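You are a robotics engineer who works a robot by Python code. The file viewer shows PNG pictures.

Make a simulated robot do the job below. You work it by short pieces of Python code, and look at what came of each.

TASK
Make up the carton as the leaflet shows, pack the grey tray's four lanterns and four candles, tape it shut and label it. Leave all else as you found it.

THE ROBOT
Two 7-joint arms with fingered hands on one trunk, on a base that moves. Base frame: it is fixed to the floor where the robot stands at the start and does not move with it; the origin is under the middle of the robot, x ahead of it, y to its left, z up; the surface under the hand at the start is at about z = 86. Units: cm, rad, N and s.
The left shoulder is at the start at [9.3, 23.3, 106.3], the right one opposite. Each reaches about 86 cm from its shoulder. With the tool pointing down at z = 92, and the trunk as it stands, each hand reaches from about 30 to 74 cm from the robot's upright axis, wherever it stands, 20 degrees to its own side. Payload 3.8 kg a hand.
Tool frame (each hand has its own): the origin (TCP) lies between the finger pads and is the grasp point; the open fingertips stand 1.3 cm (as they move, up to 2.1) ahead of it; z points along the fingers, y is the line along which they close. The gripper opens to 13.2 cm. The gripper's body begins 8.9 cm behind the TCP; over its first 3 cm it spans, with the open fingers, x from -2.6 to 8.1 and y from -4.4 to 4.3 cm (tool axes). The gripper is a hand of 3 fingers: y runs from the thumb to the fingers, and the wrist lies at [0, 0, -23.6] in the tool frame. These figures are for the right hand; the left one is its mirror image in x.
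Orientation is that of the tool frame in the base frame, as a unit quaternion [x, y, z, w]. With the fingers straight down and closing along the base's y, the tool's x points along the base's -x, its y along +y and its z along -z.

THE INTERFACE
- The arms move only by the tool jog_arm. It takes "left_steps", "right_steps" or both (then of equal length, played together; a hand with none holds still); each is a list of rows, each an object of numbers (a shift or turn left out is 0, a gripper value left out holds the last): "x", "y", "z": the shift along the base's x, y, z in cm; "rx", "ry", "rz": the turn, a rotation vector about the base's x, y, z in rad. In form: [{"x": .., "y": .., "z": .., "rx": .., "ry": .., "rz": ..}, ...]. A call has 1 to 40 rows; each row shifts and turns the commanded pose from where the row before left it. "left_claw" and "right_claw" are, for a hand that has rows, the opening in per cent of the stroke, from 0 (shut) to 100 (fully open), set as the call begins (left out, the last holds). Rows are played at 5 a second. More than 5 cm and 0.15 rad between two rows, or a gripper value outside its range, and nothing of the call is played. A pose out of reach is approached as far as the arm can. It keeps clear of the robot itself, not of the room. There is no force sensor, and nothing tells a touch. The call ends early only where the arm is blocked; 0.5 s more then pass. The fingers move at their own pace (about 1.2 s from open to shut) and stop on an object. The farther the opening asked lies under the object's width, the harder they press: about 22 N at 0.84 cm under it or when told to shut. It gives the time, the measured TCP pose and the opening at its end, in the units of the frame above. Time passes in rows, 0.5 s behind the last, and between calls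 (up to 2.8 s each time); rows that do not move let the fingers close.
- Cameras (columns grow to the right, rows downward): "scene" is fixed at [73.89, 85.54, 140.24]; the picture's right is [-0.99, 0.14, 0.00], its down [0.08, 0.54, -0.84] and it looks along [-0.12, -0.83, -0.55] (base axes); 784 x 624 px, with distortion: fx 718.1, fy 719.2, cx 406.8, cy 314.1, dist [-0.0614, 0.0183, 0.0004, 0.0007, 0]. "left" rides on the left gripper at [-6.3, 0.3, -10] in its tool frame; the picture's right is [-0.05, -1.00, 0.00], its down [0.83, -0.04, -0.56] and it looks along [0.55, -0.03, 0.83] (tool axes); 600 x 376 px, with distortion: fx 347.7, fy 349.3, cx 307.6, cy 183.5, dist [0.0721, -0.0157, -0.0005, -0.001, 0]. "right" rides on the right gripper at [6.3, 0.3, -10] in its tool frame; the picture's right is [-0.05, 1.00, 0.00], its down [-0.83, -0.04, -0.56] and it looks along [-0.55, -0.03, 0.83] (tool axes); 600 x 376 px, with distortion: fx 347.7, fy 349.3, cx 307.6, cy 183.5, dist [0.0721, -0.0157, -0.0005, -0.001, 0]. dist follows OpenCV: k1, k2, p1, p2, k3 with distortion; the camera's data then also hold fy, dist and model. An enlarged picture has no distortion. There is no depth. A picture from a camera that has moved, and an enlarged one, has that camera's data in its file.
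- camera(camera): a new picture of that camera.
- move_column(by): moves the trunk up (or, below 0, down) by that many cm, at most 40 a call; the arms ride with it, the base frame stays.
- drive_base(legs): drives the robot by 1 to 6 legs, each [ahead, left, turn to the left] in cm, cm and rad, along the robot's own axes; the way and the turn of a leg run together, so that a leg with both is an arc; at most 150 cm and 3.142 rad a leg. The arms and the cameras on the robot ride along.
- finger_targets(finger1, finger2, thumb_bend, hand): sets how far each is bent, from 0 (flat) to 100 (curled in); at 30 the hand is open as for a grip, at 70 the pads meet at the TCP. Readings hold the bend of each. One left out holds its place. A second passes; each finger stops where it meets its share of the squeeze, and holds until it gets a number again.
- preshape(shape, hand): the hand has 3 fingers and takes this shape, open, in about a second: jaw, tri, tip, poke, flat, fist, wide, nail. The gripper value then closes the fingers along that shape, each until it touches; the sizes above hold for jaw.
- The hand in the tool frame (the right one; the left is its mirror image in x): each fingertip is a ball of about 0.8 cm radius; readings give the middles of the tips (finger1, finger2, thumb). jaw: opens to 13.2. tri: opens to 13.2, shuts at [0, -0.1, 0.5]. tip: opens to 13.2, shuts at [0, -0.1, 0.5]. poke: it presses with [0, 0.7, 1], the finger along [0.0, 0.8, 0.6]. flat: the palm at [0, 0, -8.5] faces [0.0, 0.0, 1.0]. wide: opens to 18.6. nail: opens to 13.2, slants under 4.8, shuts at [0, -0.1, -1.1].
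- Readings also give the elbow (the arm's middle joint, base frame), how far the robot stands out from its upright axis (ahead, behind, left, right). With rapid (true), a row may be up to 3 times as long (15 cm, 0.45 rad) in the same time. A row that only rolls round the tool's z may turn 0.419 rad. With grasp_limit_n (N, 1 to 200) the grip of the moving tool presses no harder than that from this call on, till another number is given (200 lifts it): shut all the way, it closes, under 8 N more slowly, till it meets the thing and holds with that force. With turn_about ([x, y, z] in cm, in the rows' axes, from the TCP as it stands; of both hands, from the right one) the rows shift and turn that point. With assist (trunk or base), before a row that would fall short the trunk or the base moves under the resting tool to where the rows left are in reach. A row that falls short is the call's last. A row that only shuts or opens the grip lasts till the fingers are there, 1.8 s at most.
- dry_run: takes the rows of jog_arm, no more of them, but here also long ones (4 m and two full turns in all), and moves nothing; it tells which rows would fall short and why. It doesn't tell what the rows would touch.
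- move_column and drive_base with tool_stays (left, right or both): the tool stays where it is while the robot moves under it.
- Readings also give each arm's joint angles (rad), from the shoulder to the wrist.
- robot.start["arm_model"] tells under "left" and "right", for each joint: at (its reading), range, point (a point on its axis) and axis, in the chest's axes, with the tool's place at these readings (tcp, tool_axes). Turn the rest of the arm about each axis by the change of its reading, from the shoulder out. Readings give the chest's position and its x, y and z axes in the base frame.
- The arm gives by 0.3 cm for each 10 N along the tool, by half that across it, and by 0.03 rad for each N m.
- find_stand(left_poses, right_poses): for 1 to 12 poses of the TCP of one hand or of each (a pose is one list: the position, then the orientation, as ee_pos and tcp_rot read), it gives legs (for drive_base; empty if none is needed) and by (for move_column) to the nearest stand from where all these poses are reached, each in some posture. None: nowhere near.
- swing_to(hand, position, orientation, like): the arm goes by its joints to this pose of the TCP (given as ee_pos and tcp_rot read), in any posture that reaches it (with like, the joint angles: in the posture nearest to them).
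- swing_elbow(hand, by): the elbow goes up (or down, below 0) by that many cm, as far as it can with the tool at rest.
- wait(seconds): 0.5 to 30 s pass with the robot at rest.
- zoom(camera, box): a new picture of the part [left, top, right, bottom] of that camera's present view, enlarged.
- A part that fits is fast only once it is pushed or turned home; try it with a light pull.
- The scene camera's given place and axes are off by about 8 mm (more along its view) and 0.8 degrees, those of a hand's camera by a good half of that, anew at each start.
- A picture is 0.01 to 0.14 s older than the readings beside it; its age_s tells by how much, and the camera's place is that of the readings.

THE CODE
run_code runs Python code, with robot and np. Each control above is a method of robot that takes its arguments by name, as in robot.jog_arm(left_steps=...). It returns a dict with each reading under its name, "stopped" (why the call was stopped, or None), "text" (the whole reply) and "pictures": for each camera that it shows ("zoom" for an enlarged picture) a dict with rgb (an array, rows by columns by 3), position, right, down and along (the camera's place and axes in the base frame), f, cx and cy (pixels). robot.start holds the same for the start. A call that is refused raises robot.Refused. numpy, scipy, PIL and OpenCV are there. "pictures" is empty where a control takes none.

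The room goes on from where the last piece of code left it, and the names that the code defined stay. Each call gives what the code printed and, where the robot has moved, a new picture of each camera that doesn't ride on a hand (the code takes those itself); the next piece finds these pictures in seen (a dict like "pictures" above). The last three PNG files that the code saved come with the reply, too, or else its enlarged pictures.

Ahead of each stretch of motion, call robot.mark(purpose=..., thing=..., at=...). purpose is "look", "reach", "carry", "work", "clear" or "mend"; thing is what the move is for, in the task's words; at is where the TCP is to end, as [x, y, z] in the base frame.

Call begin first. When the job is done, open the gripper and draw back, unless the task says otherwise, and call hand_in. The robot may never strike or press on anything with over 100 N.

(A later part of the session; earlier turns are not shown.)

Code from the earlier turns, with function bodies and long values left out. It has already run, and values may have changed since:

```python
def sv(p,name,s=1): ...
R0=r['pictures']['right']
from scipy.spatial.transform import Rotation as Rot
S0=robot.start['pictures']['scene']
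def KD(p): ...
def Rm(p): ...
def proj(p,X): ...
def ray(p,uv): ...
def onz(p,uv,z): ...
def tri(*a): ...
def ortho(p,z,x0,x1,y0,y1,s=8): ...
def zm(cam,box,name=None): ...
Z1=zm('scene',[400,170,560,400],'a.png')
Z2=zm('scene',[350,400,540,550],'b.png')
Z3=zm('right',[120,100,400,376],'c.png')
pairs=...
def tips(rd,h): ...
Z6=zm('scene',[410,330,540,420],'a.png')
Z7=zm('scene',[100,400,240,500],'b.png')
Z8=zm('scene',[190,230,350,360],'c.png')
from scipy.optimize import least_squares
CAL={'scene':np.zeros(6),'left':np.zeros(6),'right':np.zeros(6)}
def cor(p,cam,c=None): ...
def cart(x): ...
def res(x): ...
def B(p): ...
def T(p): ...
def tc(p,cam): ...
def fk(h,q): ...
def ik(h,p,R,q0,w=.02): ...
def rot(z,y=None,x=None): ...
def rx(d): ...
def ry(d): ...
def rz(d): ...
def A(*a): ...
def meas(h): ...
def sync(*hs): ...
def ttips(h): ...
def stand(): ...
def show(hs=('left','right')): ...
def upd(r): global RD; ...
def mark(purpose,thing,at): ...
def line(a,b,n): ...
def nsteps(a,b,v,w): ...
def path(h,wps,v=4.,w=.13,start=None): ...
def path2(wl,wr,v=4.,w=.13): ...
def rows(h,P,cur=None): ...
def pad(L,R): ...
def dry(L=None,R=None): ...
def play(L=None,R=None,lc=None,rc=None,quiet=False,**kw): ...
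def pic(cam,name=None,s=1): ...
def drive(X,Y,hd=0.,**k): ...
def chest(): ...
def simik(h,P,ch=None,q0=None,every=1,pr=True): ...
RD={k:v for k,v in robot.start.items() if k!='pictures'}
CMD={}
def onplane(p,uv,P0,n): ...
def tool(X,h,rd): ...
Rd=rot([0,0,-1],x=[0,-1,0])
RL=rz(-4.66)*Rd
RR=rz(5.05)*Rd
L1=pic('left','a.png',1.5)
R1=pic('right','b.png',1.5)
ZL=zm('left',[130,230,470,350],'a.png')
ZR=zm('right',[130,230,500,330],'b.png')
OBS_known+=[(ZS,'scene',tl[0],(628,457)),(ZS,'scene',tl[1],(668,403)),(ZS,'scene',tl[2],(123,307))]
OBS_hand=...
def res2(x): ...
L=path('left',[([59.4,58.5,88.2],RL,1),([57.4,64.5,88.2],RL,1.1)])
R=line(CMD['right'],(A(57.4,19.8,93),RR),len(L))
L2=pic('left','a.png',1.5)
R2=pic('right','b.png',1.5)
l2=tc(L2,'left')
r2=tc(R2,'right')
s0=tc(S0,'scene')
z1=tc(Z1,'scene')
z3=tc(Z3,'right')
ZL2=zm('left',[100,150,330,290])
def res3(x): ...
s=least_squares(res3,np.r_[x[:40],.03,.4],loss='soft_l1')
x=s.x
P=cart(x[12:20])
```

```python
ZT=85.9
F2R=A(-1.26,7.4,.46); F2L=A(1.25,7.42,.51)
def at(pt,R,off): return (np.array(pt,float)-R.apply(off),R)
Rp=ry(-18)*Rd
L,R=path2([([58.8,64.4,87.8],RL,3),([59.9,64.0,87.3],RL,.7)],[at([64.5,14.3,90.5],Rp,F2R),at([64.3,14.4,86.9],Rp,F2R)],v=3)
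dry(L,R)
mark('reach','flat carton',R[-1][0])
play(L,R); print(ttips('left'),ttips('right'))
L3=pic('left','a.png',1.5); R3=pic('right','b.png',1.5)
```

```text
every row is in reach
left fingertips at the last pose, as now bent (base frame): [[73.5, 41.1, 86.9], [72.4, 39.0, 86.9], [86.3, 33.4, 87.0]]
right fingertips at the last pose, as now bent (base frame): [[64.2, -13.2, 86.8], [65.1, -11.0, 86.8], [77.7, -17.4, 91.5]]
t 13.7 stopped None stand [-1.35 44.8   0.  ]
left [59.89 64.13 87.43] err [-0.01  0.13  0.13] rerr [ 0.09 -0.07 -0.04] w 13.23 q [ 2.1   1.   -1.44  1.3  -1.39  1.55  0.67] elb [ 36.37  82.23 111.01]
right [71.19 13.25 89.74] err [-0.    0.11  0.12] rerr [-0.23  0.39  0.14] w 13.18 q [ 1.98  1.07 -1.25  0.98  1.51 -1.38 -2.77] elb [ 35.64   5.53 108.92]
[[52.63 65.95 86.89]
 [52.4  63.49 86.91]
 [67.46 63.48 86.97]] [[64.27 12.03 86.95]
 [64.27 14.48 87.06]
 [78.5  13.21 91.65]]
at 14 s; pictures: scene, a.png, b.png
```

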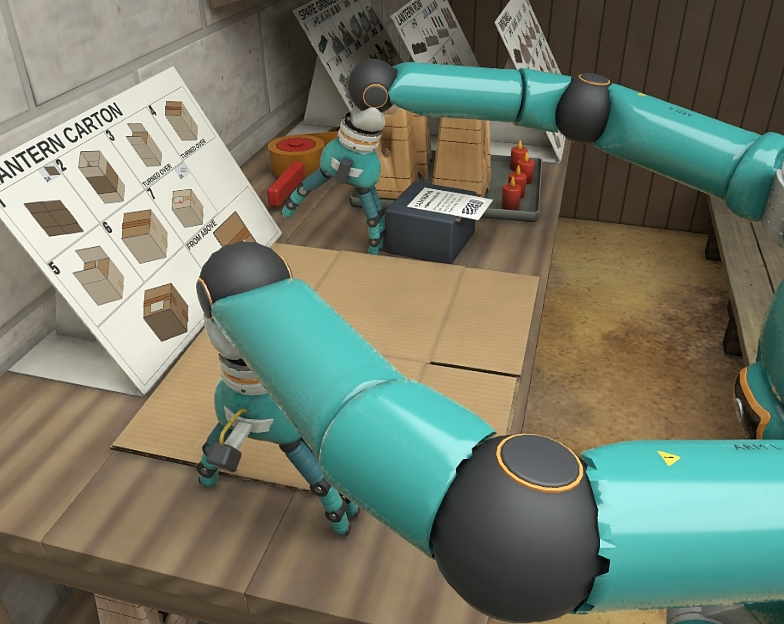

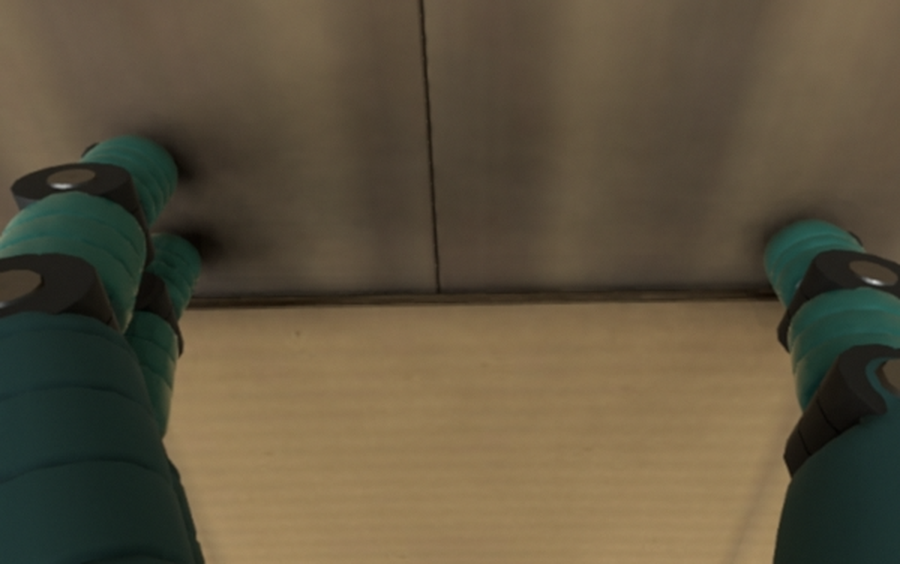

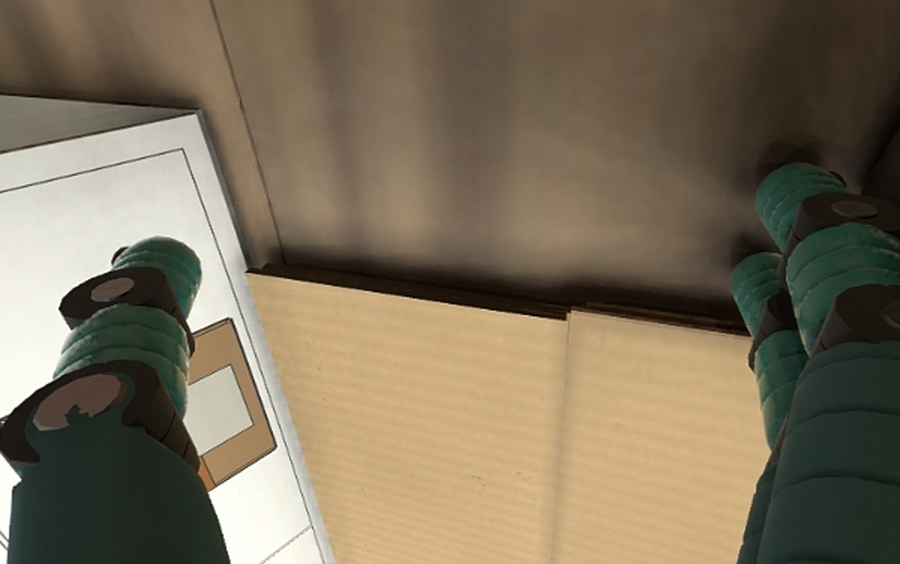

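```python
ZP=zm('scene',[360,160,520,280],'a.png')
lib2=r'''
def fingerpts(tip,sgn):
    """joint chain of one finger from its tip (tool frame); approximate"""
    x,y,z=tip; a=abs(y) if y*sgn>0 else -abs(y)
    t=np.clip((7.4-a)/6.6,-.5,1.4)
    j2=A(x,sgn*(5.6-1.7*t),-5.1+.6*t*(1.6-.6*t)); j3=A(x,sgn*(6.8-4.3*t),-2.2+.6*t); j1=A(x,sgn*3.1,-9.2); tp=A(*tip)
    return [(tp,.85),((tp+j3)/2,.95),(j3,1.2),((j3+j2)/2,1.05),(j2,1.3),((2*j2+j1)/3,1.15),((j2+2*j1)/3,1.15),(j1,1.3)]
def tipsfor(h,w):
    m=1 if h=='right' else -1; y=w/2+.8; z=.5+.8*(1-((y-4.1)/3.3)**2)
    return [(1.2*m,y,z),(-1.2*m,y,z),(0,-y-.1,z)]
def spheres(h,w=None):
    tp=RD[h+'_fingertips'] if w is None else tipsfor(h,w); m=1 if h=='right' else -1
    S=fingerpts(tp[0],1)+fingerpts(tp[1],1)+fingerpts(tp[2],-1)
    S+=[(A(0,y,z),2.7) for y in(-1.8,0,1.8) for z in(-11.3,-13.5)]+[(A(0,0,-16),3.8),(A(0,0,-19.5),3.8),(A(0,0,-23.6),4.6)]
    S+=[(A(6.6*m,.3,-10.6),1.9),(A(4*m,.3,-11.8),1.)]+[(A(-3.2*m,0,-12.5),1.2)]
    return np.array([s[0] for s in S]),np.array([s[1] for s in S])
def box(c,hs,R=None): return (np.array(c,float),np.array(hs,float),(R or Rot.identity()))
def bx(x0,x1,y0,y1,z0,z1): return box([(x0+x1)/2,(y0+y1)/2,(z0+z1)/2],[(x1-x0)/2,(y1-y0)/2,(z1-z0)/2])
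def sdf(b,P):
    q=np.abs(b[2].inv().apply(P-b[0]))-b[1]; return np.linalg.norm(np.maximum(q,0),axis=1)+np.minimum(q.max(1),0)
def check(h,P,w=None,extra=None,skip=(),arm=True,thr=3,load=None,ch=None,q0=None,start=None):
    S,rad=spheres(h,w)
    if load is not None: S=np.r_[S,load[0]];rad=np.r_[rad,load[1]]
    obs={**OBST,**(extra or {})}; best={}; cur=start or CMD[h]; c,Rc=ch or chest(); q=np.array(RD[h+'_joint angles'] if q0 is None else q0); we=0
    for i,pz in enumerate(P):
        sub=line(cur,pz,3); cur=pz
        for j,(p,R) in enumerate(sub):
            X=p+R.apply(S); rr=rad
            if arm and j==2:
                q,e=ik(h,Rc.T@(p-c),Rc.T@R.as_matrix(),q); we=max(we,e); pts=fk(h,q)[2]; el=c+Rc@pts[3]; wr=c+Rc@pts[5]
                X=np.r_[X,[el+(wr-el)*t for t in np.linspace(0,.85,6)]]; rr=np.r_[rad,[5.5,5,5,4.8,4.5,4.5]]
            for n,b in obs.items():
                if n in skip: continue
                d=sdf(b,X)-rr; k=d.argmin()
                if n not in best or d[k]<best[n][0]: best[n]=(round(float(d[k]),2),i,int(k))
    print(h,len(P),'rows; ik err %.2f'%we,'q',q,{n:v for n,v in best.items() if v[0]<thr})
    return q
'''
open('lib2.py','w').write(lib2); exec(lib2)
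s0=tc(S0,'scene')
# leaflet plane: foot edge and its top right corner
fl,fr=onz(s0,(143,393),86.2),onz(s0,(281,236),86.2); print(fl,fr)
o,v=ray(s0,(175,66)); tp=o+v*(fr[1]-o[1])/v[1]; print('leaflet top',tp,np.degrees(np.arctan2(tp[2]-fr[2],tp[0]-fr[0])))
for n,uv in dict(edge_near=(491,622),edge_far=(561,165),left_end1=(0,537),left_end2=(245,594),tray1=(351,206),tray2=(537,221)).items(): print(n,onz(s0,uv,ZT))
```

```text
[81.77 52.6  86.2 ] [81.19 11.29 86.2 ]
leaflet top [ 95.71  11.29 112.8 ] 61.36592556037518
edge_near [37.45 71.73 85.9 ]
edge_far [ 38.71 -32.43  85.9 ]
left_end1 [84.02 74.85 85.9 ]
left_end2 [58.75 74.4  85.9 ]
tray1 [73.77 -3.1  85.9 ]
tray2 [41.03 -5.55 85.9 ]
at 14 s; pictures: a.png
```

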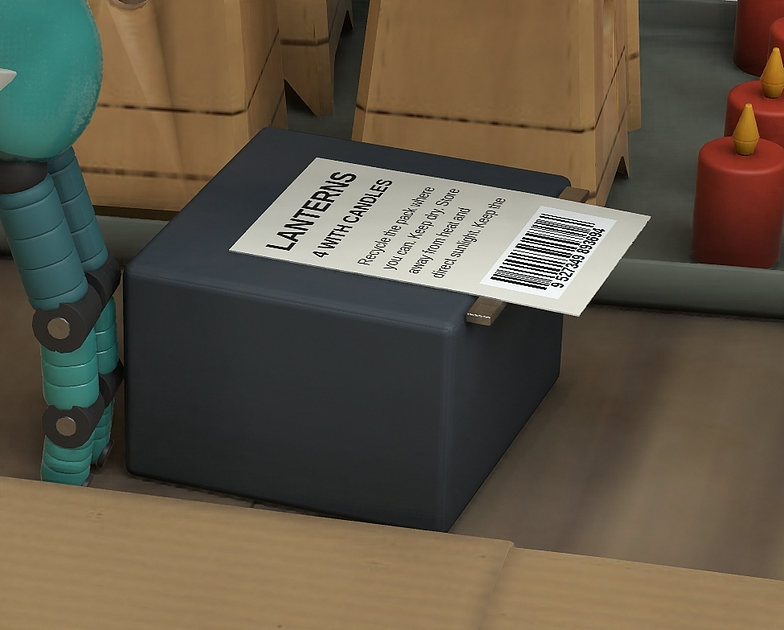

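```python
zp=tc(ZP,'scene'); z1=tc(Z1,'scene')
n=np.array([onz(zp,uv,93.62) for uv in[(650,215),(580,317),(230,250),(317,158)]]); o=np.array([onz(z1,pairs[k][0],93.62) for k in['lab_a','lab_b','lab_c','lab_d']])
print(n,o); ang=lambda a:np.degrees(np.arctan2(*(a[2]+a[3]-a[0]-a[1])[1::-1])); print(ang(n),ang(o),n.mean(0)-o.mean(0))
pc=np.array([onz(zp,uv,93.3) for uv in[(125,268),(455,335),(570,178),(268,127)]]); print(pc)
OBST={'table':bx(37.5,101,-70,75,80,ZT),'printer':box([pc[:,0].mean(),pc[:,1].mean(),89.8],[5.8,6.2,3.9],rz(ang(n))),'label':box([*n.mean(0)[:2],93.6],[5.8,3.9,.1],rz(ang(n))),
 'leaflet':box([88.6+.45,32,99.5-.25],[.5,21,15.3],ry(28.6)),'tray':bx(40.5,74,-34,-3,ZT,88.5),'lanterns':bx(50,73,-31,-4.5,ZT,104),'candles':bx(43,49,-31,-6,ZT,94),'gun':bx(80,97,-32,1,ZT,92),'wall':bx(101,110,-80,120,0,200)}
MbY=37.9;bS=22.2;zH=ZT+.35
def cornerR(ph):
    a=np.radians(ph); return A(MbY-bS*np.cos(a),zH+bS*np.sin(a))
def rpose(ph,pre=.3,X=64.3):
    c=cornerR(ph); tilt=np.clip((ph-5)*1.2,0,25)
    drop=np.interp(ph,[2,10,30,90],[.2,.45,.7,1.5])
    return at([X,c[0]-.9+pre,c[1]-drop],rx(tilt)*Rp,F2R)
R=[rpose(2.2,pre=.1),rpose(2.2,.5),rpose(2.6,.7)]+[rpose(p,.7) for p in(4,6,8.5,11,14,17,20,23)]
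check('right',R);
```

```text
[[47.76  4.57 93.62]
 [48.74 12.39 93.62]
 [60.12 10.51 93.62]
 [59.06  2.93 93.62]] [[47.54  3.88 93.62]
 [47.39 11.71 93.62]
 [58.92 11.78 93.62]
 [59.17  4.06 93.62]]
-8.80227104286312 0.6175356602053866 [ 0.66 -0.26  0.  ]
[[63.14 11.95 93.3 ]
 [52.28 13.91 93.3 ]
 [50.8   1.67 93.3 ]
 [61.39  0.14 93.3 ]]
right 11 rows; ik err 0.00 q [ 1.97  1.07 -1.    0.79  1.73 -1.46 -2.9 ] {'table': (0.03, 1, 0), 'printer': (-0.77, 0, 2)}
at 14 s; pictures: none, as the robot has not moved
```

```python
l3=tc(L3,'left'); r3=tc(R3,'right')
for uv in[(200,309),(500,304),(765,300)]: print('L top',onz(l3,A(*uv)/1.5,86.6))
for uv in[(200,297),(500,293),(765,288)]: print('L bot',onz(l3,A(*uv)/1.5,85.95))
for uv in[(571,311),(740,335)]: print('R top',onz(r3,A(*uv)/1.5,87.46))
for uv in[(585,302),(740,324)]: print('R bot',onz(r3,A(*uv)/1.5,86.8))
print(tri((R3c:=tc(R3,'right'),A(571,311)/1.5),(tc(R2,'right'),A(32,14)/1.5),(tc(Z8,'scene'),(740,101))))
print(tri((l3,A(437,293)/1.5),(tc(L2,'left'),A(527,290)/1.5),(tc(L1,'left'),A(453,3)/1.5)))
zm('right',[350,120,600,290],'a.png'); zm('left',[400,120,600,260],'b.png')
```

```text
L top [52.69 62.33 86.6 ]
L top [60.2  62.34 86.6 ]
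L top [66.71 62.35 86.6 ]
L bot [52.39 62.23 85.95]
L bot [60.24 62.21 85.95]
L bot [67.05 62.25 85.95]
R top [69.1  15.62 87.46]
R top [64.82 15.58 87.46]
R bot [68.78 15.72 86.8 ]
R bot [64.72 15.72 86.8 ]
(array([69.21, 15.58, 87.48]), [0.11, 0.1, 0.07])
(array([58.68, 62.16, 85.97]), [0.13, 0.13, 0.05])
at 14 s; pictures: a.png, b.png
```

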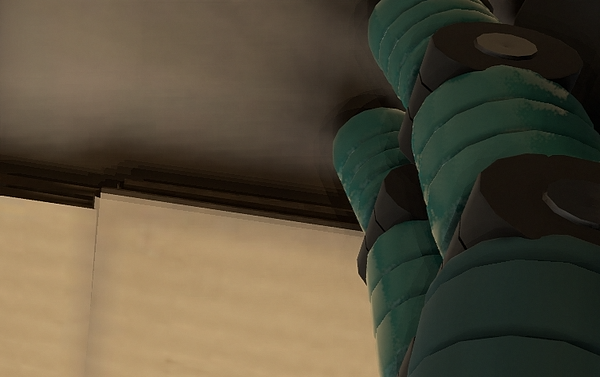

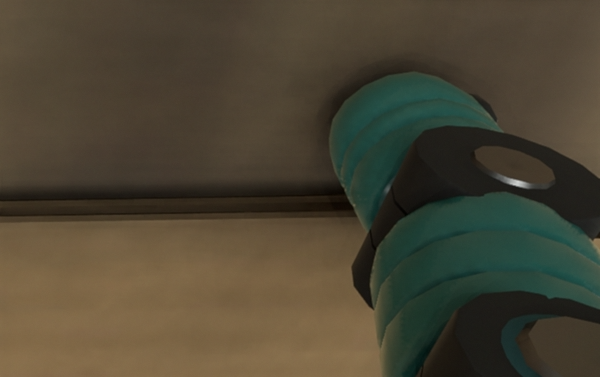

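```python
R=[rpose(2.2,-.1,64.8),rpose(2.2,.2,65),rpose(2.4,.35,65)]+[rpose(p,.35,65) for p in(3.5,5,7,9.5,12,14.5,17,20,23)]
L=[(A(59.9,63.75,87.2),RL),(A(59.9,63.55,87.15),RL)]
check('right',R)
mark('work','flat carton',R[-1][0])
play(L,R); print(ttips('left'),ttips('right'))
R4=pic('right','b.png',1.5)
```

```text
right 12 rows; ik err 0.00 q [ 1.99  1.04 -0.99  0.7   1.72 -1.48 -2.94] {'table': (0.03, 1, 0), 'printer': (-0.59, 0, 2)}
t 16.5 stopped None stand [-1.35 44.8   0.  ]
left [59.8  63.61 87.33] err [-0.1   0.06  0.18] rerr [ 0.09 -0.07 -0.04] w 13.23 q [ 2.1   0.99 -1.44  1.3  -1.39  1.55  0.68] elb [ 36.3   82.32 110.95]
right [72.09 14.83 96.45] err [0.19 0.09 0.07] rerr [0.12 0.05 0.1 ] w 13.18 q [ 2.    1.04 -1.04  0.7   1.76 -1.46 -2.95] elb [ 35.49   6.46 110.13]
[[52.54 65.44 86.79]
 [52.3  62.98 86.81]
 [67.36 62.96 86.87]] [[65.18 14.77 93.37]
 [65.19 17.   94.39]
 [79.39 14.06 98.24]]
at 17 s; pictures: scene, b.png
```

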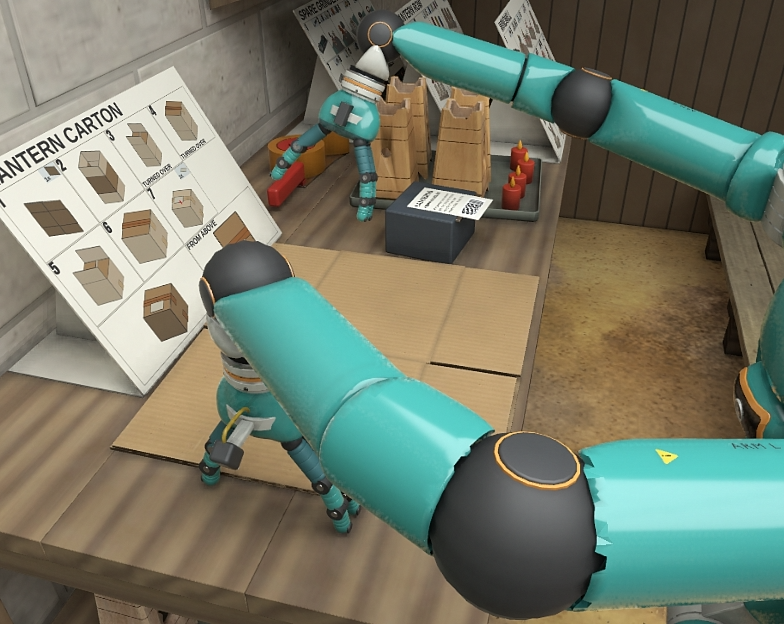

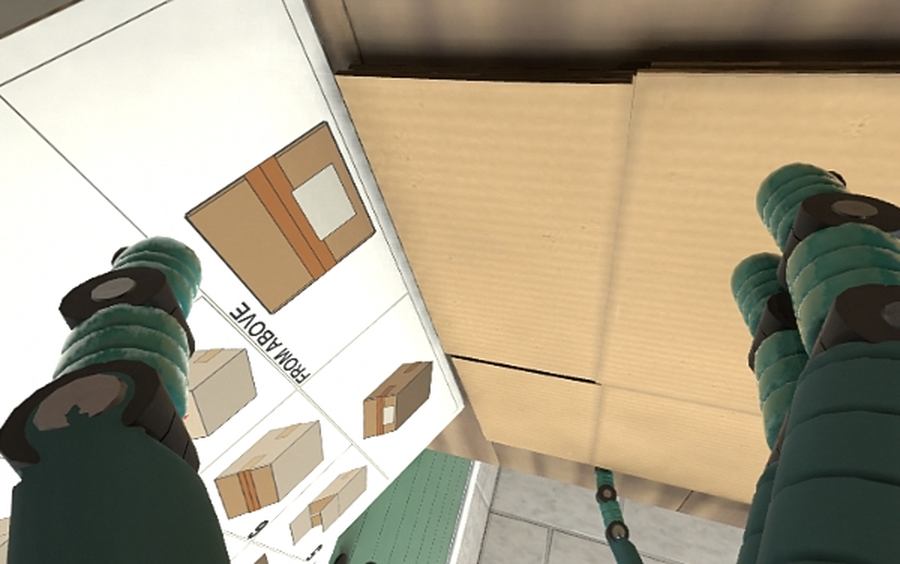

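```python
r4=tc(R4,'right'); print(onz(r4,A(637,71)/1.5,87.46),onz(r4,A(895,73)/1.5,87.46))
d=np.abs(seen['scene']['rgb'].astype(int)-S0['rgb']).sum(2); sv(np.clip(d*3,0,255).astype('uint8'),'a.png')
R=path('right',[at([65,14.2,90.5],rx(8)*Rp,F2R),at([65,14.4,86.75],Rp,F2R)+(1.3,),at([65,15.0,86.7],Rp,F2R)+(.3,),at([65,15.75,86.7],Rp,F2R)+(.25,)],v=2.5)
check('right',R,thr=2)
print([ (p+r.apply(F2R)) for p,r in R])
```

```text
[69.01 15.58 87.46] [62.33 15.66 87.46]
right 11 rows; ik err 0.00 q [ 2.03  1.04 -1.35  0.94  1.57 -1.34 -2.77] {'table': (-0.17, 10, 0), 'printer': (-0.07, 5, 2)}
[array([65.  , 15.57, 92.39]), array([65. , 14.2, 90.5]), array([65.  , 14.27, 89.24]), array([65.  , 14.34, 87.99]), array([65.  , 14.4 , 86.75]), array([65.  , 14.6 , 86.73]), array([65.  , 14.8 , 86.72]), array([65. , 15. , 86.7]), array([65.  , 15.25, 86.7 ]), array([65. , 15.5, 86.7]), array([65.  , 15.75, 86.7 ])]
at 17 s; pictures: a.png
```

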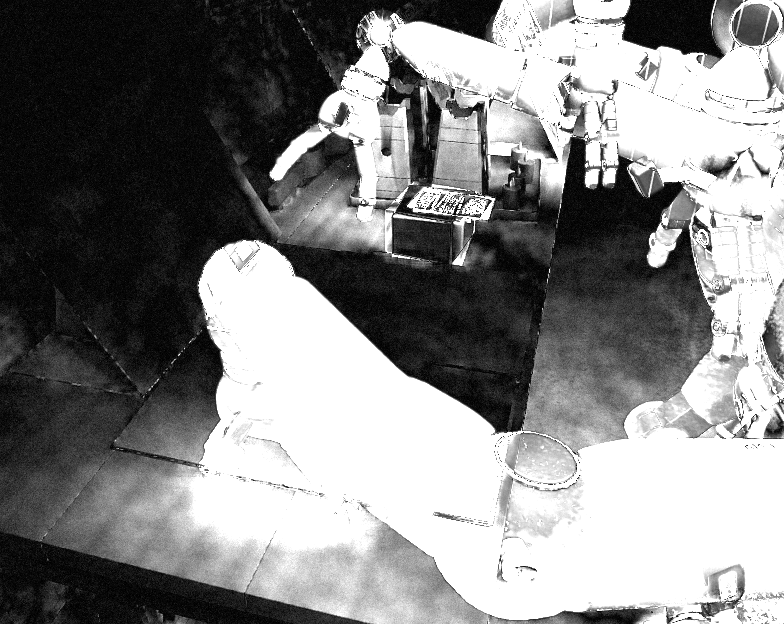

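```python
XR=65.5
R=path('right',[at([XR,14.2,90.5],rx(8)*Rp,F2R),at([XR,14.4,86.7],Rp,F2R)+(1.3,),at([XR,15.75,86.65],Rp,F2R)+(.3,)],v=2.5)
mark('mend','flat carton',R[-1][0])
play(R=R); show(['left']); print(ttips('left'),ttips('right'))
R5=pic('right','b.png',1.5); zm('right',[350,120,600,290],'a.png')
```

```text
t 18.8 stopped None stand [-1.35 44.8   0.  ]
right [72.38 14.29 89.48] err [-0.02 -0.2   0.11] rerr [-0.24  0.64  0.39] w 13.18 q [ 2.02  1.   -1.3   0.87  1.54 -1.37 -2.81] elb [ 36.59   7.47 109.05]
t 18.8 stopped None stand [-1.35 44.8   0.  ]
left [59.76 63.59 87.32] err [-0.14  0.04  0.17] rerr [ 0.09 -0.07 -0.04] w 13.24 q [ 2.09  0.99 -1.43  1.3  -1.4   1.55  0.68] elb [ 36.21  82.16 111.19]
[[52.49 65.41 86.78]
 [52.26 62.95 86.8 ]
 [67.32 62.94 86.86]] [[65.44 13.04 86.72]
 [65.44 15.49 86.83]
 [79.7  14.29 91.36]]
at 19 s; pictures: scene, b.png, a.png
```

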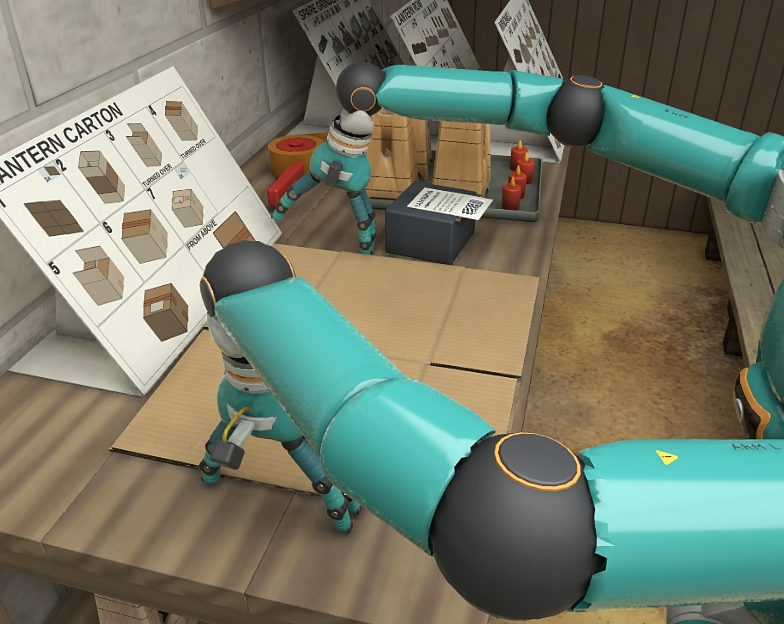

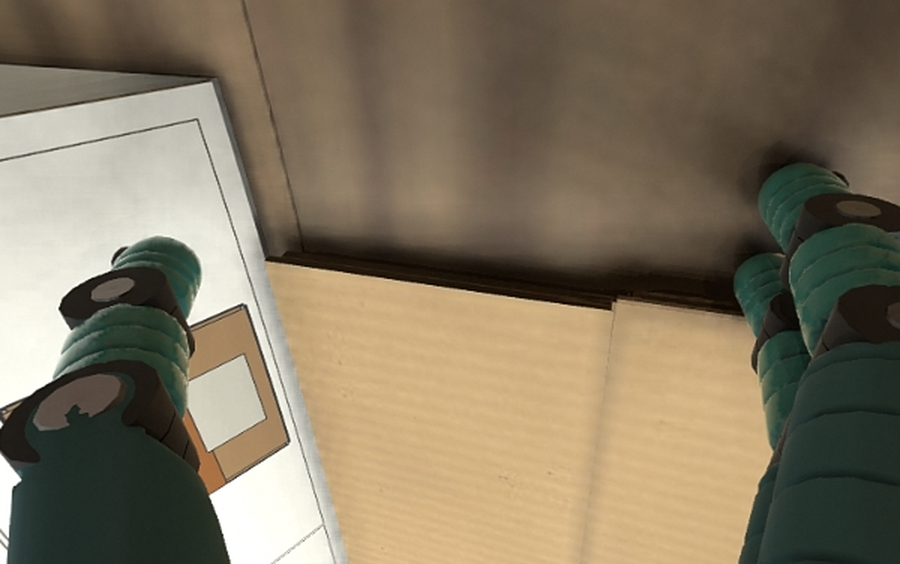

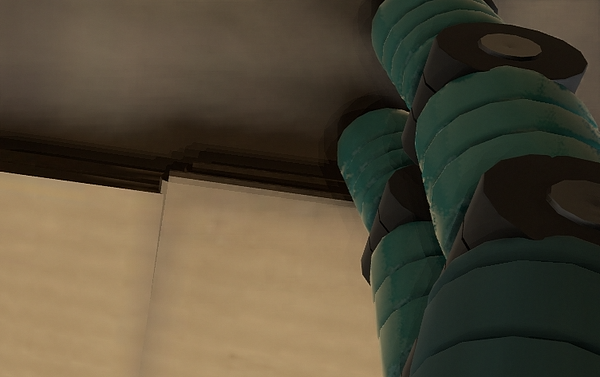

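```python
L5=pic('left','b.png',1.5); zm('left',[400,120,600,260],'a.png'); zm('scene',[180,420,400,560],'c.png')
r5=tc(R5,'right'); print(onz(r5,A(618,298)/1.5,87.46),onz(r5,A(742,315)/1.5,87.46)); print(RD['right_fingertips'],RD['right_bend'],RD['left_fingertips'])
```

```text
[69.11 15.84 87.46] [66.18 15.84 87.46]
[[1.19, 7.45, 0.57], [-1.26, 7.4, 0.46], [0.06, -7.55, 0.39]] [30.0, 30.0, 30.0] [[-1.22, 7.39, 0.53], [1.25, 7.42, 0.51], [0.03, -7.59, 0.47]]
at 19 s; pictures: b.png, a.png, c.png
```

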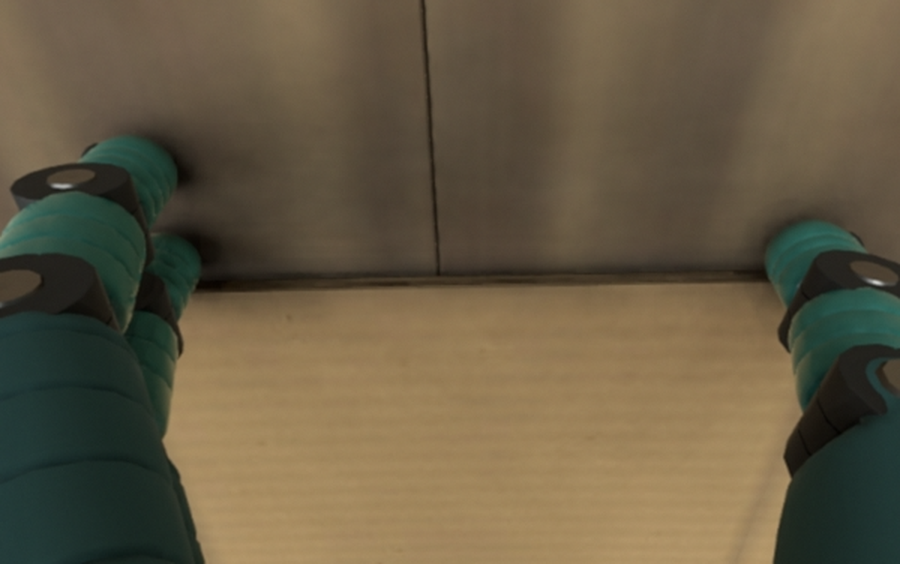

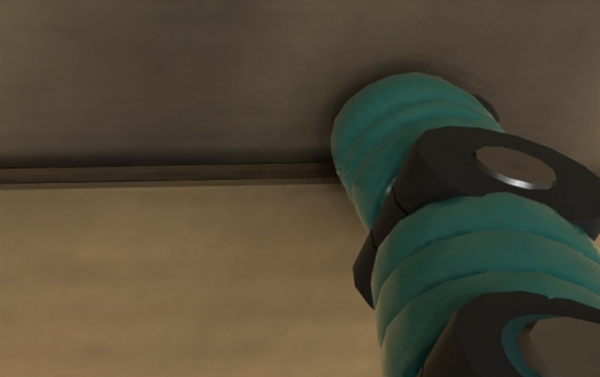

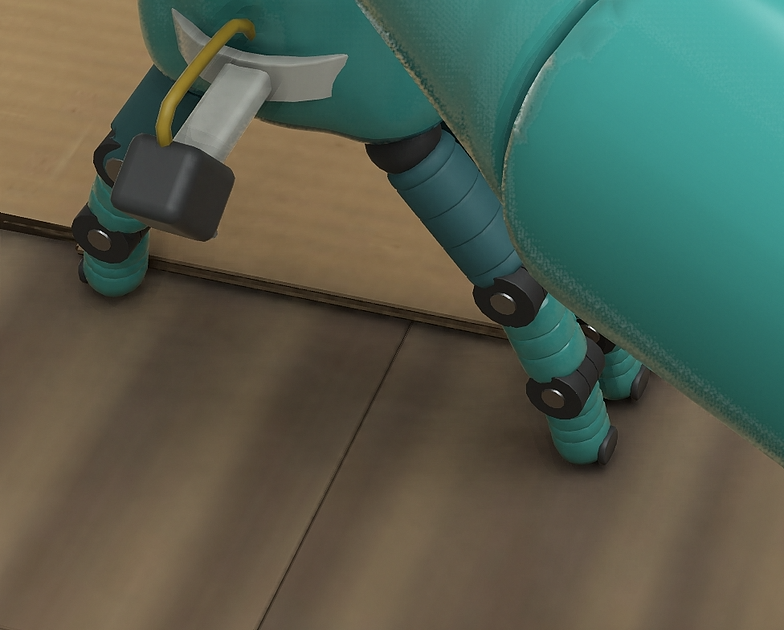

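```python
R=path('right',[at([XR,16.35,86.7],Rp,F2R)],v=.2)
mark('work','flat carton',R[-1][0])
play(R=R); show(['left']); print(ttips('left'),ttips('right'))
R5=pic('right','b.png',1.5); zm('left',[400,120,600,260],'a.png')
```

```text
t 19.9 stopped None stand [-1.35 44.8   0.  ]
right [72.48 14.78 89.61] err [ 0.08 -0.31  0.19] rerr [-0.48  0.51  0.51] w 13.19 q [ 2.02  0.99 -1.3   0.88  1.53 -1.37 -2.8 ] elb [ 36.42   7.61 109.3 ]
t 19.9 stopped None stand [-1.35 44.8   0.  ]
left [59.73 63.67 87.29] err [-0.17  0.12  0.14] rerr [ 0.18 -0.14  0.22] w 13.24 q [ 2.09  0.99 -1.43  1.3  -1.4   1.55  0.68] elb [ 36.21  82.03 111.01]
[[52.46 65.46 86.75]
 [52.24 63.   86.76]
 [67.3  63.06 86.84]] [[65.41 13.48 86.9 ]
 [65.52 15.94 86.92]
 [79.8  14.81 91.51]]
at 20 s; pictures: scene, b.png, a.png
```

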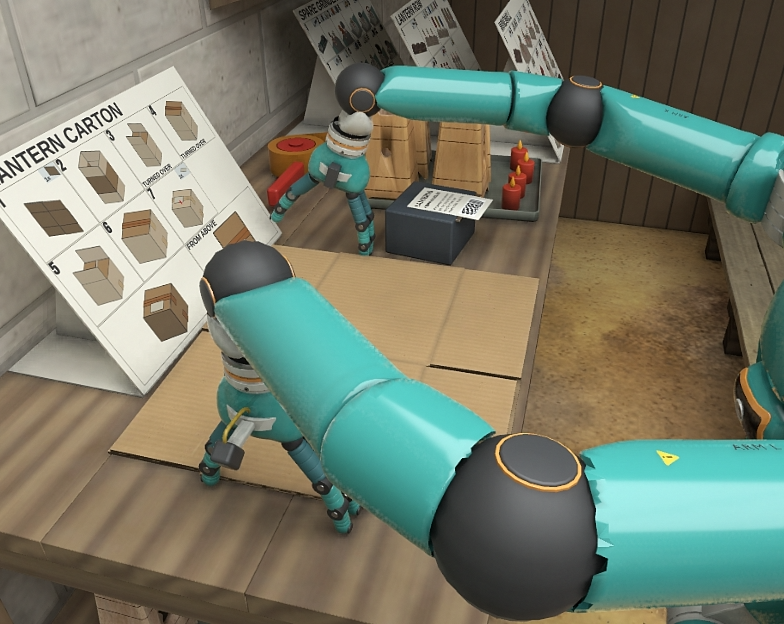

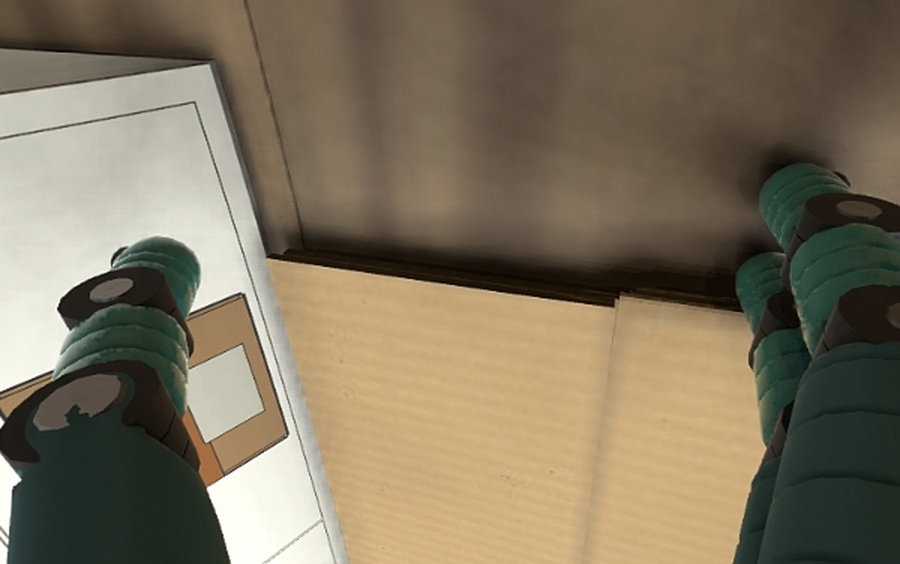

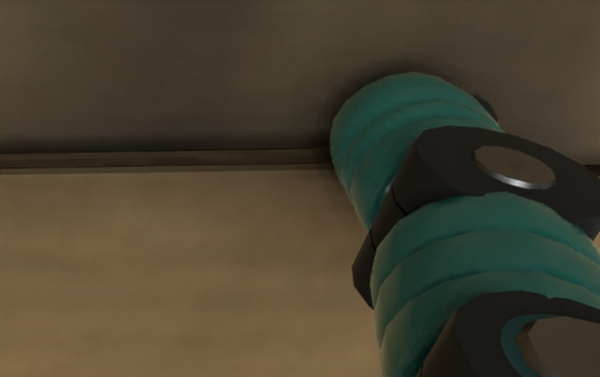

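```python
R=[at([XR,16.55,86.75],Rp,F2R),at([XR,16.7,87.],Rp,F2R),at([XR,16.78,87.5],Rp,F2R),at([XR,16.85,88.1],rx(2)*Rp,F2R),at([XR,16.92,88.9],rx(5)*Rp,F2R),at([XR,17.0,89.7],rx(8)*Rp,F2R)]
mark('work','flat carton',R[-1][0])
play(R=R); show(['left']); print(ttips('left'),ttips('right'))
R5=pic('right','b.png',1.5); zm('left',[400,120,600,260],'a.png')
```

```text
t 21.4 stopped None stand [-1.35 44.8   0.  ]
right [72.43 14.92 91.93] err [ 0.04 -0.46 -0.29] rerr [-1.03 -0.03  0.99] w 13.16 q [ 2.02  1.02 -1.22  0.83  1.62 -1.39 -2.87] elb [ 36.24   7.05 109.78]
t 21.4 stopped None stand [-1.35 44.8   0.  ]
left [59.97 63.89 87.34] err [0.07 0.34 0.19] rerr [ 0.34 -0.11  0.63] w 13.23 q [ 2.09  1.   -1.44  1.3  -1.4   1.55  0.69] elb [ 36.46  82.02 111.03]
[[52.68 65.63 86.81]
 [52.48 63.17 86.81]
 [67.54 63.33 86.88]] [[65.55 13.91 88.99]
 [65.51 16.34 89.2 ]
 [79.74 14.75 93.87]]
at 21 s; pictures: scene, b.png, a.png
```

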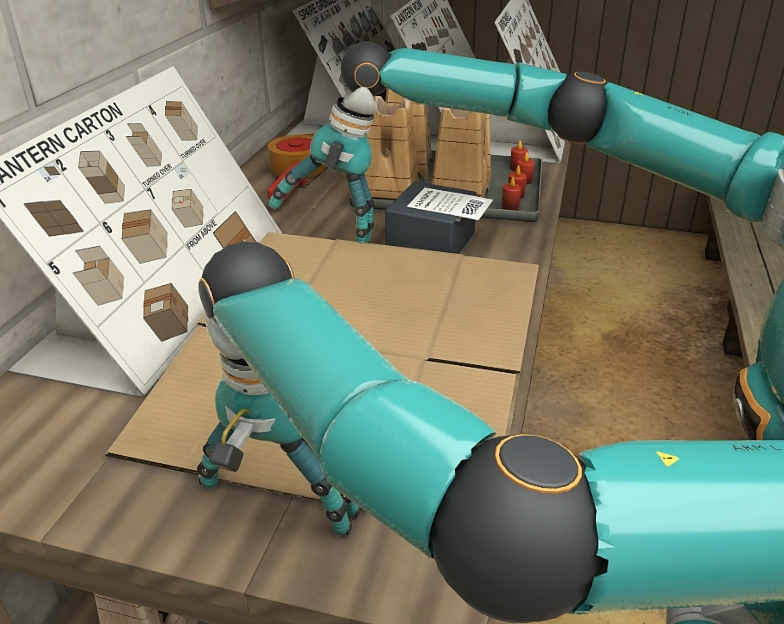

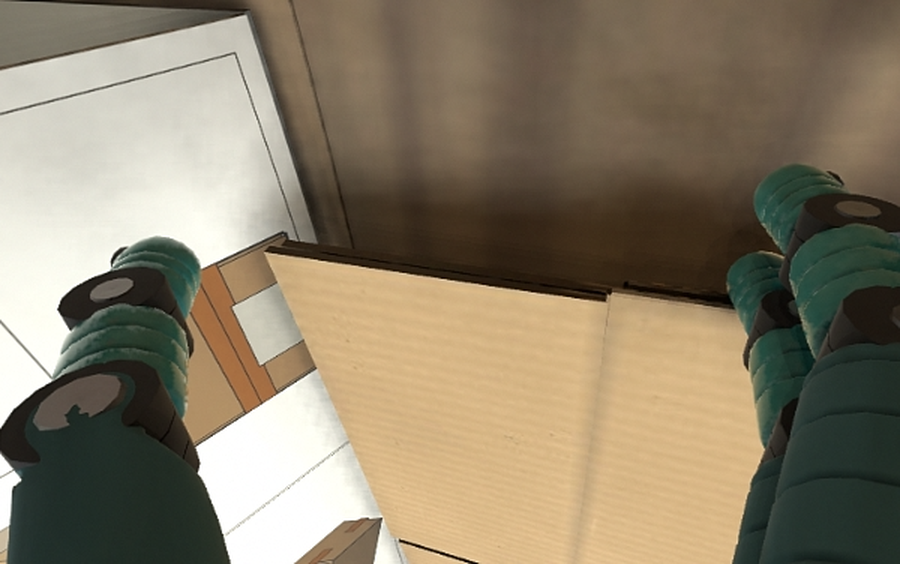

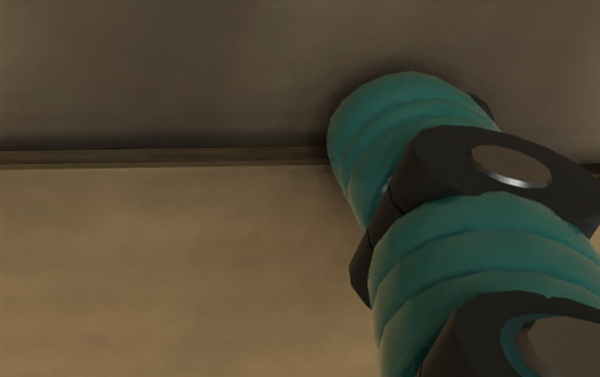

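```python
def rpose(ph,off=1.0,drop=None,yaw=None,tilt=None):
    c=cornerR(ph); tilt=np.clip(8+(ph-9)*1.0,0,25) if tilt is None else tilt
    drop=np.interp(ph,[9,30,90],[0,.5,1.5]) if drop is None else drop
    yaw=np.interp(ph,[12,40,90],[0,-14,-25]) if yaw is None else yaw
    return at([np.interp(ph,[9,90],[XR,XR]),c[0]+off,c[1]-drop],rx(tilt)*ry(-18)*rz(yaw)*Rd,F2R)
R=[rpose(p,np.interp(p,[9,20,35],[1.07,1.,.7])) for p in np.arange(11,35.1,2.4)]
check('right',R,thr=2); dry(R=R)
mark('work','flat carton',R[-1][0])
play(R=R); show(['left']); print(ttips('left'),ttips('right'))
R5=pic('right','b.png',1.5); pic('left','a.png',1.5);
```

```text
right 11 rows; ik err 0.00 q [ 2.05  1.   -0.97  0.64  1.73 -1.52 -2.73] {'printer': (1.4, 0, 2)}
every row is in reach
right fingertips at the last pose, as now bent (base frame): [[67.2, -7.6, 97.2], [68.5, -5.9, 98.2], [78.9, -16.2, 100.6]]
t 24.1 stopped None stand [-1.35 44.8   0.  ]
right [71.8  16.24 99.56] err [-0.22 -0.62 -0.05] rerr [-0.16  0.32  1.24] w 13.15 q [ 2.08  1.   -1.05  0.6   1.8  -1.52 -2.78] elb [ 36.17   7.8  111.67]
t 24.1 stopped None stand [-1.35 44.8   0.  ]
left [59.83 64.15 87.29] err [-0.07  0.6   0.14] rerr [0.57 0.01 0.53] w 13.08 q [ 2.09  1.   -1.44  1.3  -1.4   1.56  0.69] elb [ 36.34  82.1  111.14]
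[[52.55 65.91 86.78]
 [52.34 63.45 86.77]
 [67.4  63.58 86.81]] [[ 64.76  17.52  97.13]
 [ 65.19  19.67  98.2 ]
 [ 79.    14.17 100.6 ]]
at 24 s; pictures: scene, b.png, a.png
```

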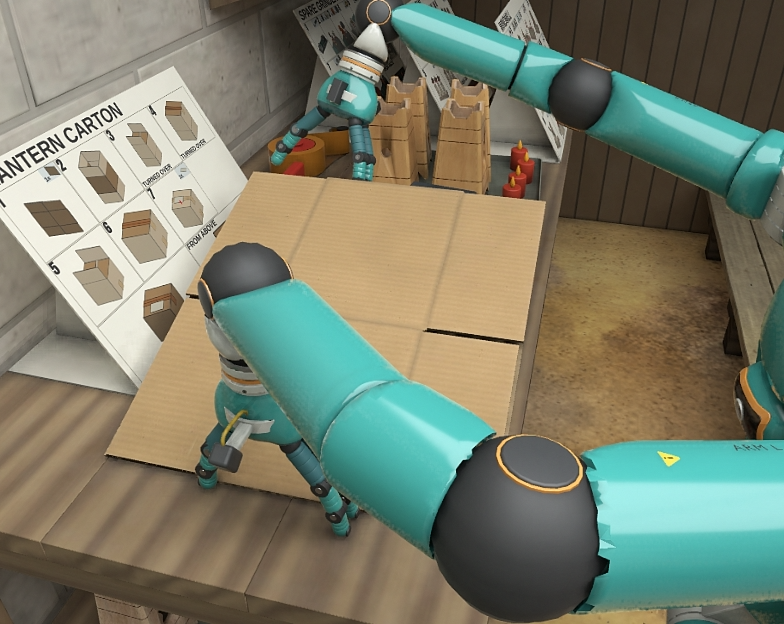

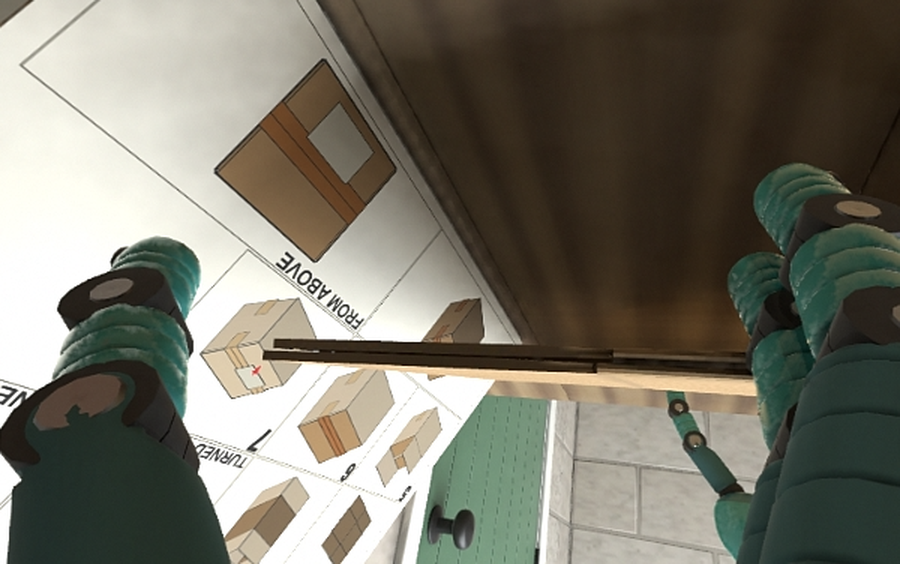

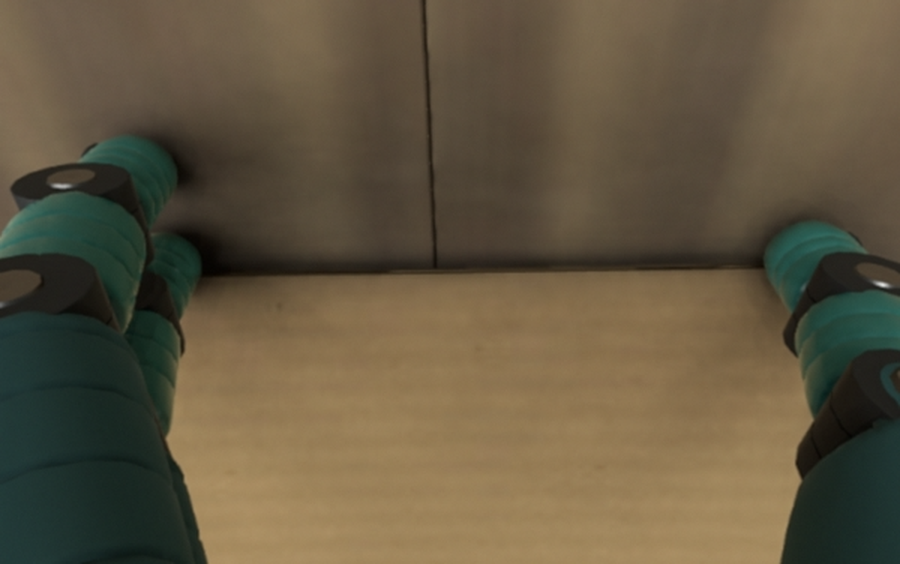

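```python
Za=zm('scene',[90,260,250,480],'a.png'); Zb=zm('scene',[400,290,550,400],'b.png'); Zc=zm('right',[150,190,560,300],'c.png')
s5=tc(seen['scene'],'scene')
for uv in[(107,455),(188,297),(252,172)]: print(onplane(s5,uv,[80.2,0,0],A(1,0,0)))
```

```text
[80.2  62.58 86.  ]
[80.2  42.06 93.4 ]
[ 80.2   20.89 101.34]
at 24 s; pictures: a.png, b.png, c.png
```

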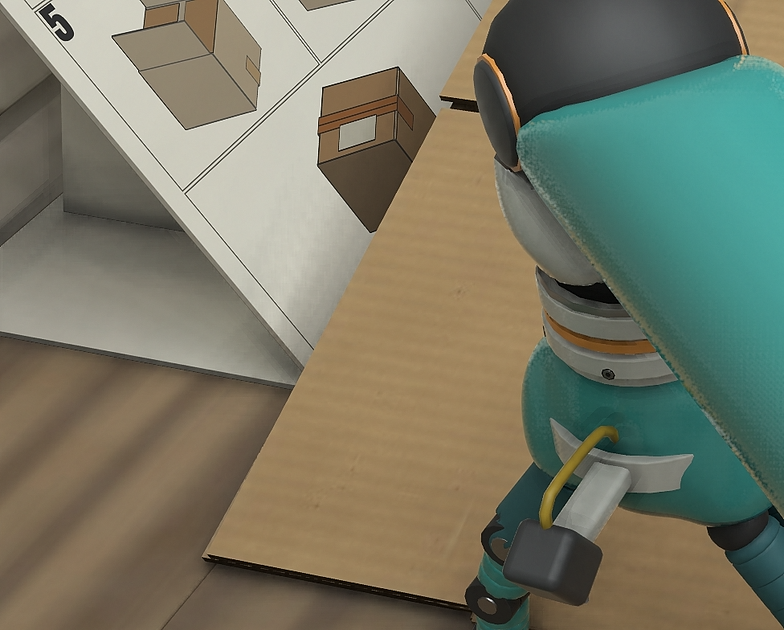

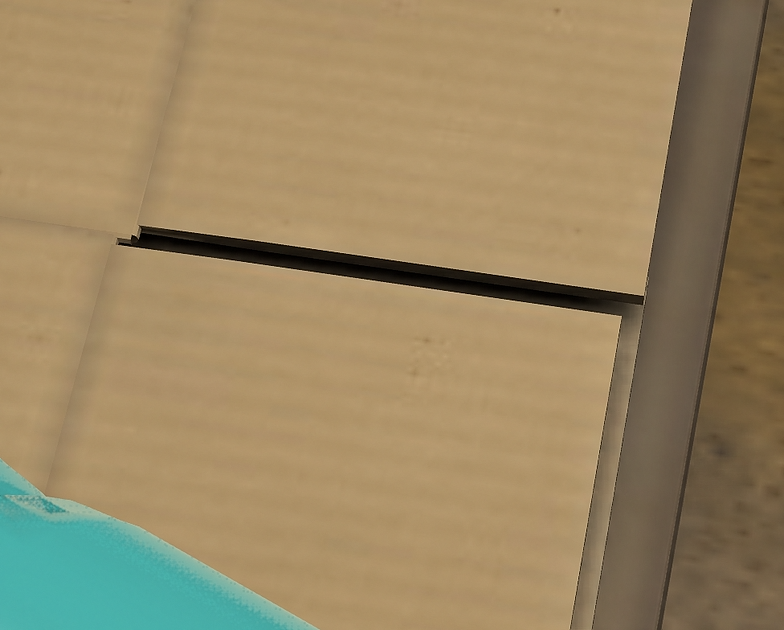

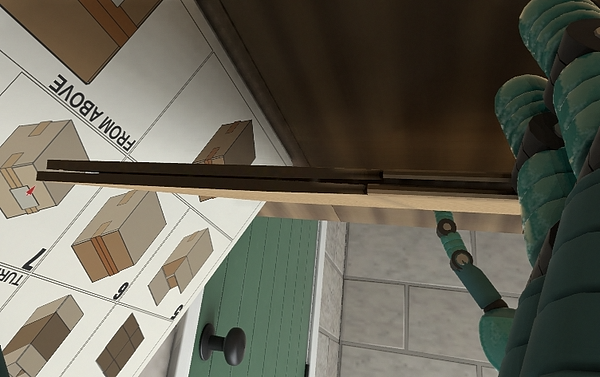

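```python
p,Rr=CMD['right']; u=A(0,-np.cos(.32),np.sin(.32))
R=[(p+u*d,Rr) for d in(.3,.6,.9,1.15,1.35)]
mark('mend','flat carton',R[-1][0])
play(R=R); show(['left']); print(ttips('left'),ttips('right'))
R6=pic('right','b.png',1.5); zm('right',[150,170,560,300],'a.png')
s5=tc(pic('scene'),'scene')
```

```text
t 25.5 stopped None stand [-1.35 44.8   0.  ]
right [72.   15.57 99.99] err [-0.01 -0.   -0.05] rerr [-0.14 -0.18  0.39] w 13.11 q [ 2.08  1.   -1.05  0.58  1.79 -1.52 -2.79] elb [ 36.02   7.92 112.03]
t 25.5 stopped None stand [-1.35 44.8   0.  ]
left [59.7  63.76 87.4 ] err [-0.2   0.21  0.25] rerr [ 0.18 -0.14  0.37] w 13.21 q [ 2.09  1.   -1.43  1.3  -1.4   1.55  0.69] elb [ 36.18  82.42 111.22]
[[52.42 65.53 86.86]
 [52.34 63.12 86.78]
 [67.29 63.2  87.  ]] [[ 65.01  16.96  97.5 ]
 [ 65.5   19.02  98.71]
 [ 79.16  13.4  101.09]]
at 26 s; pictures: scene, b.png, a.png
```

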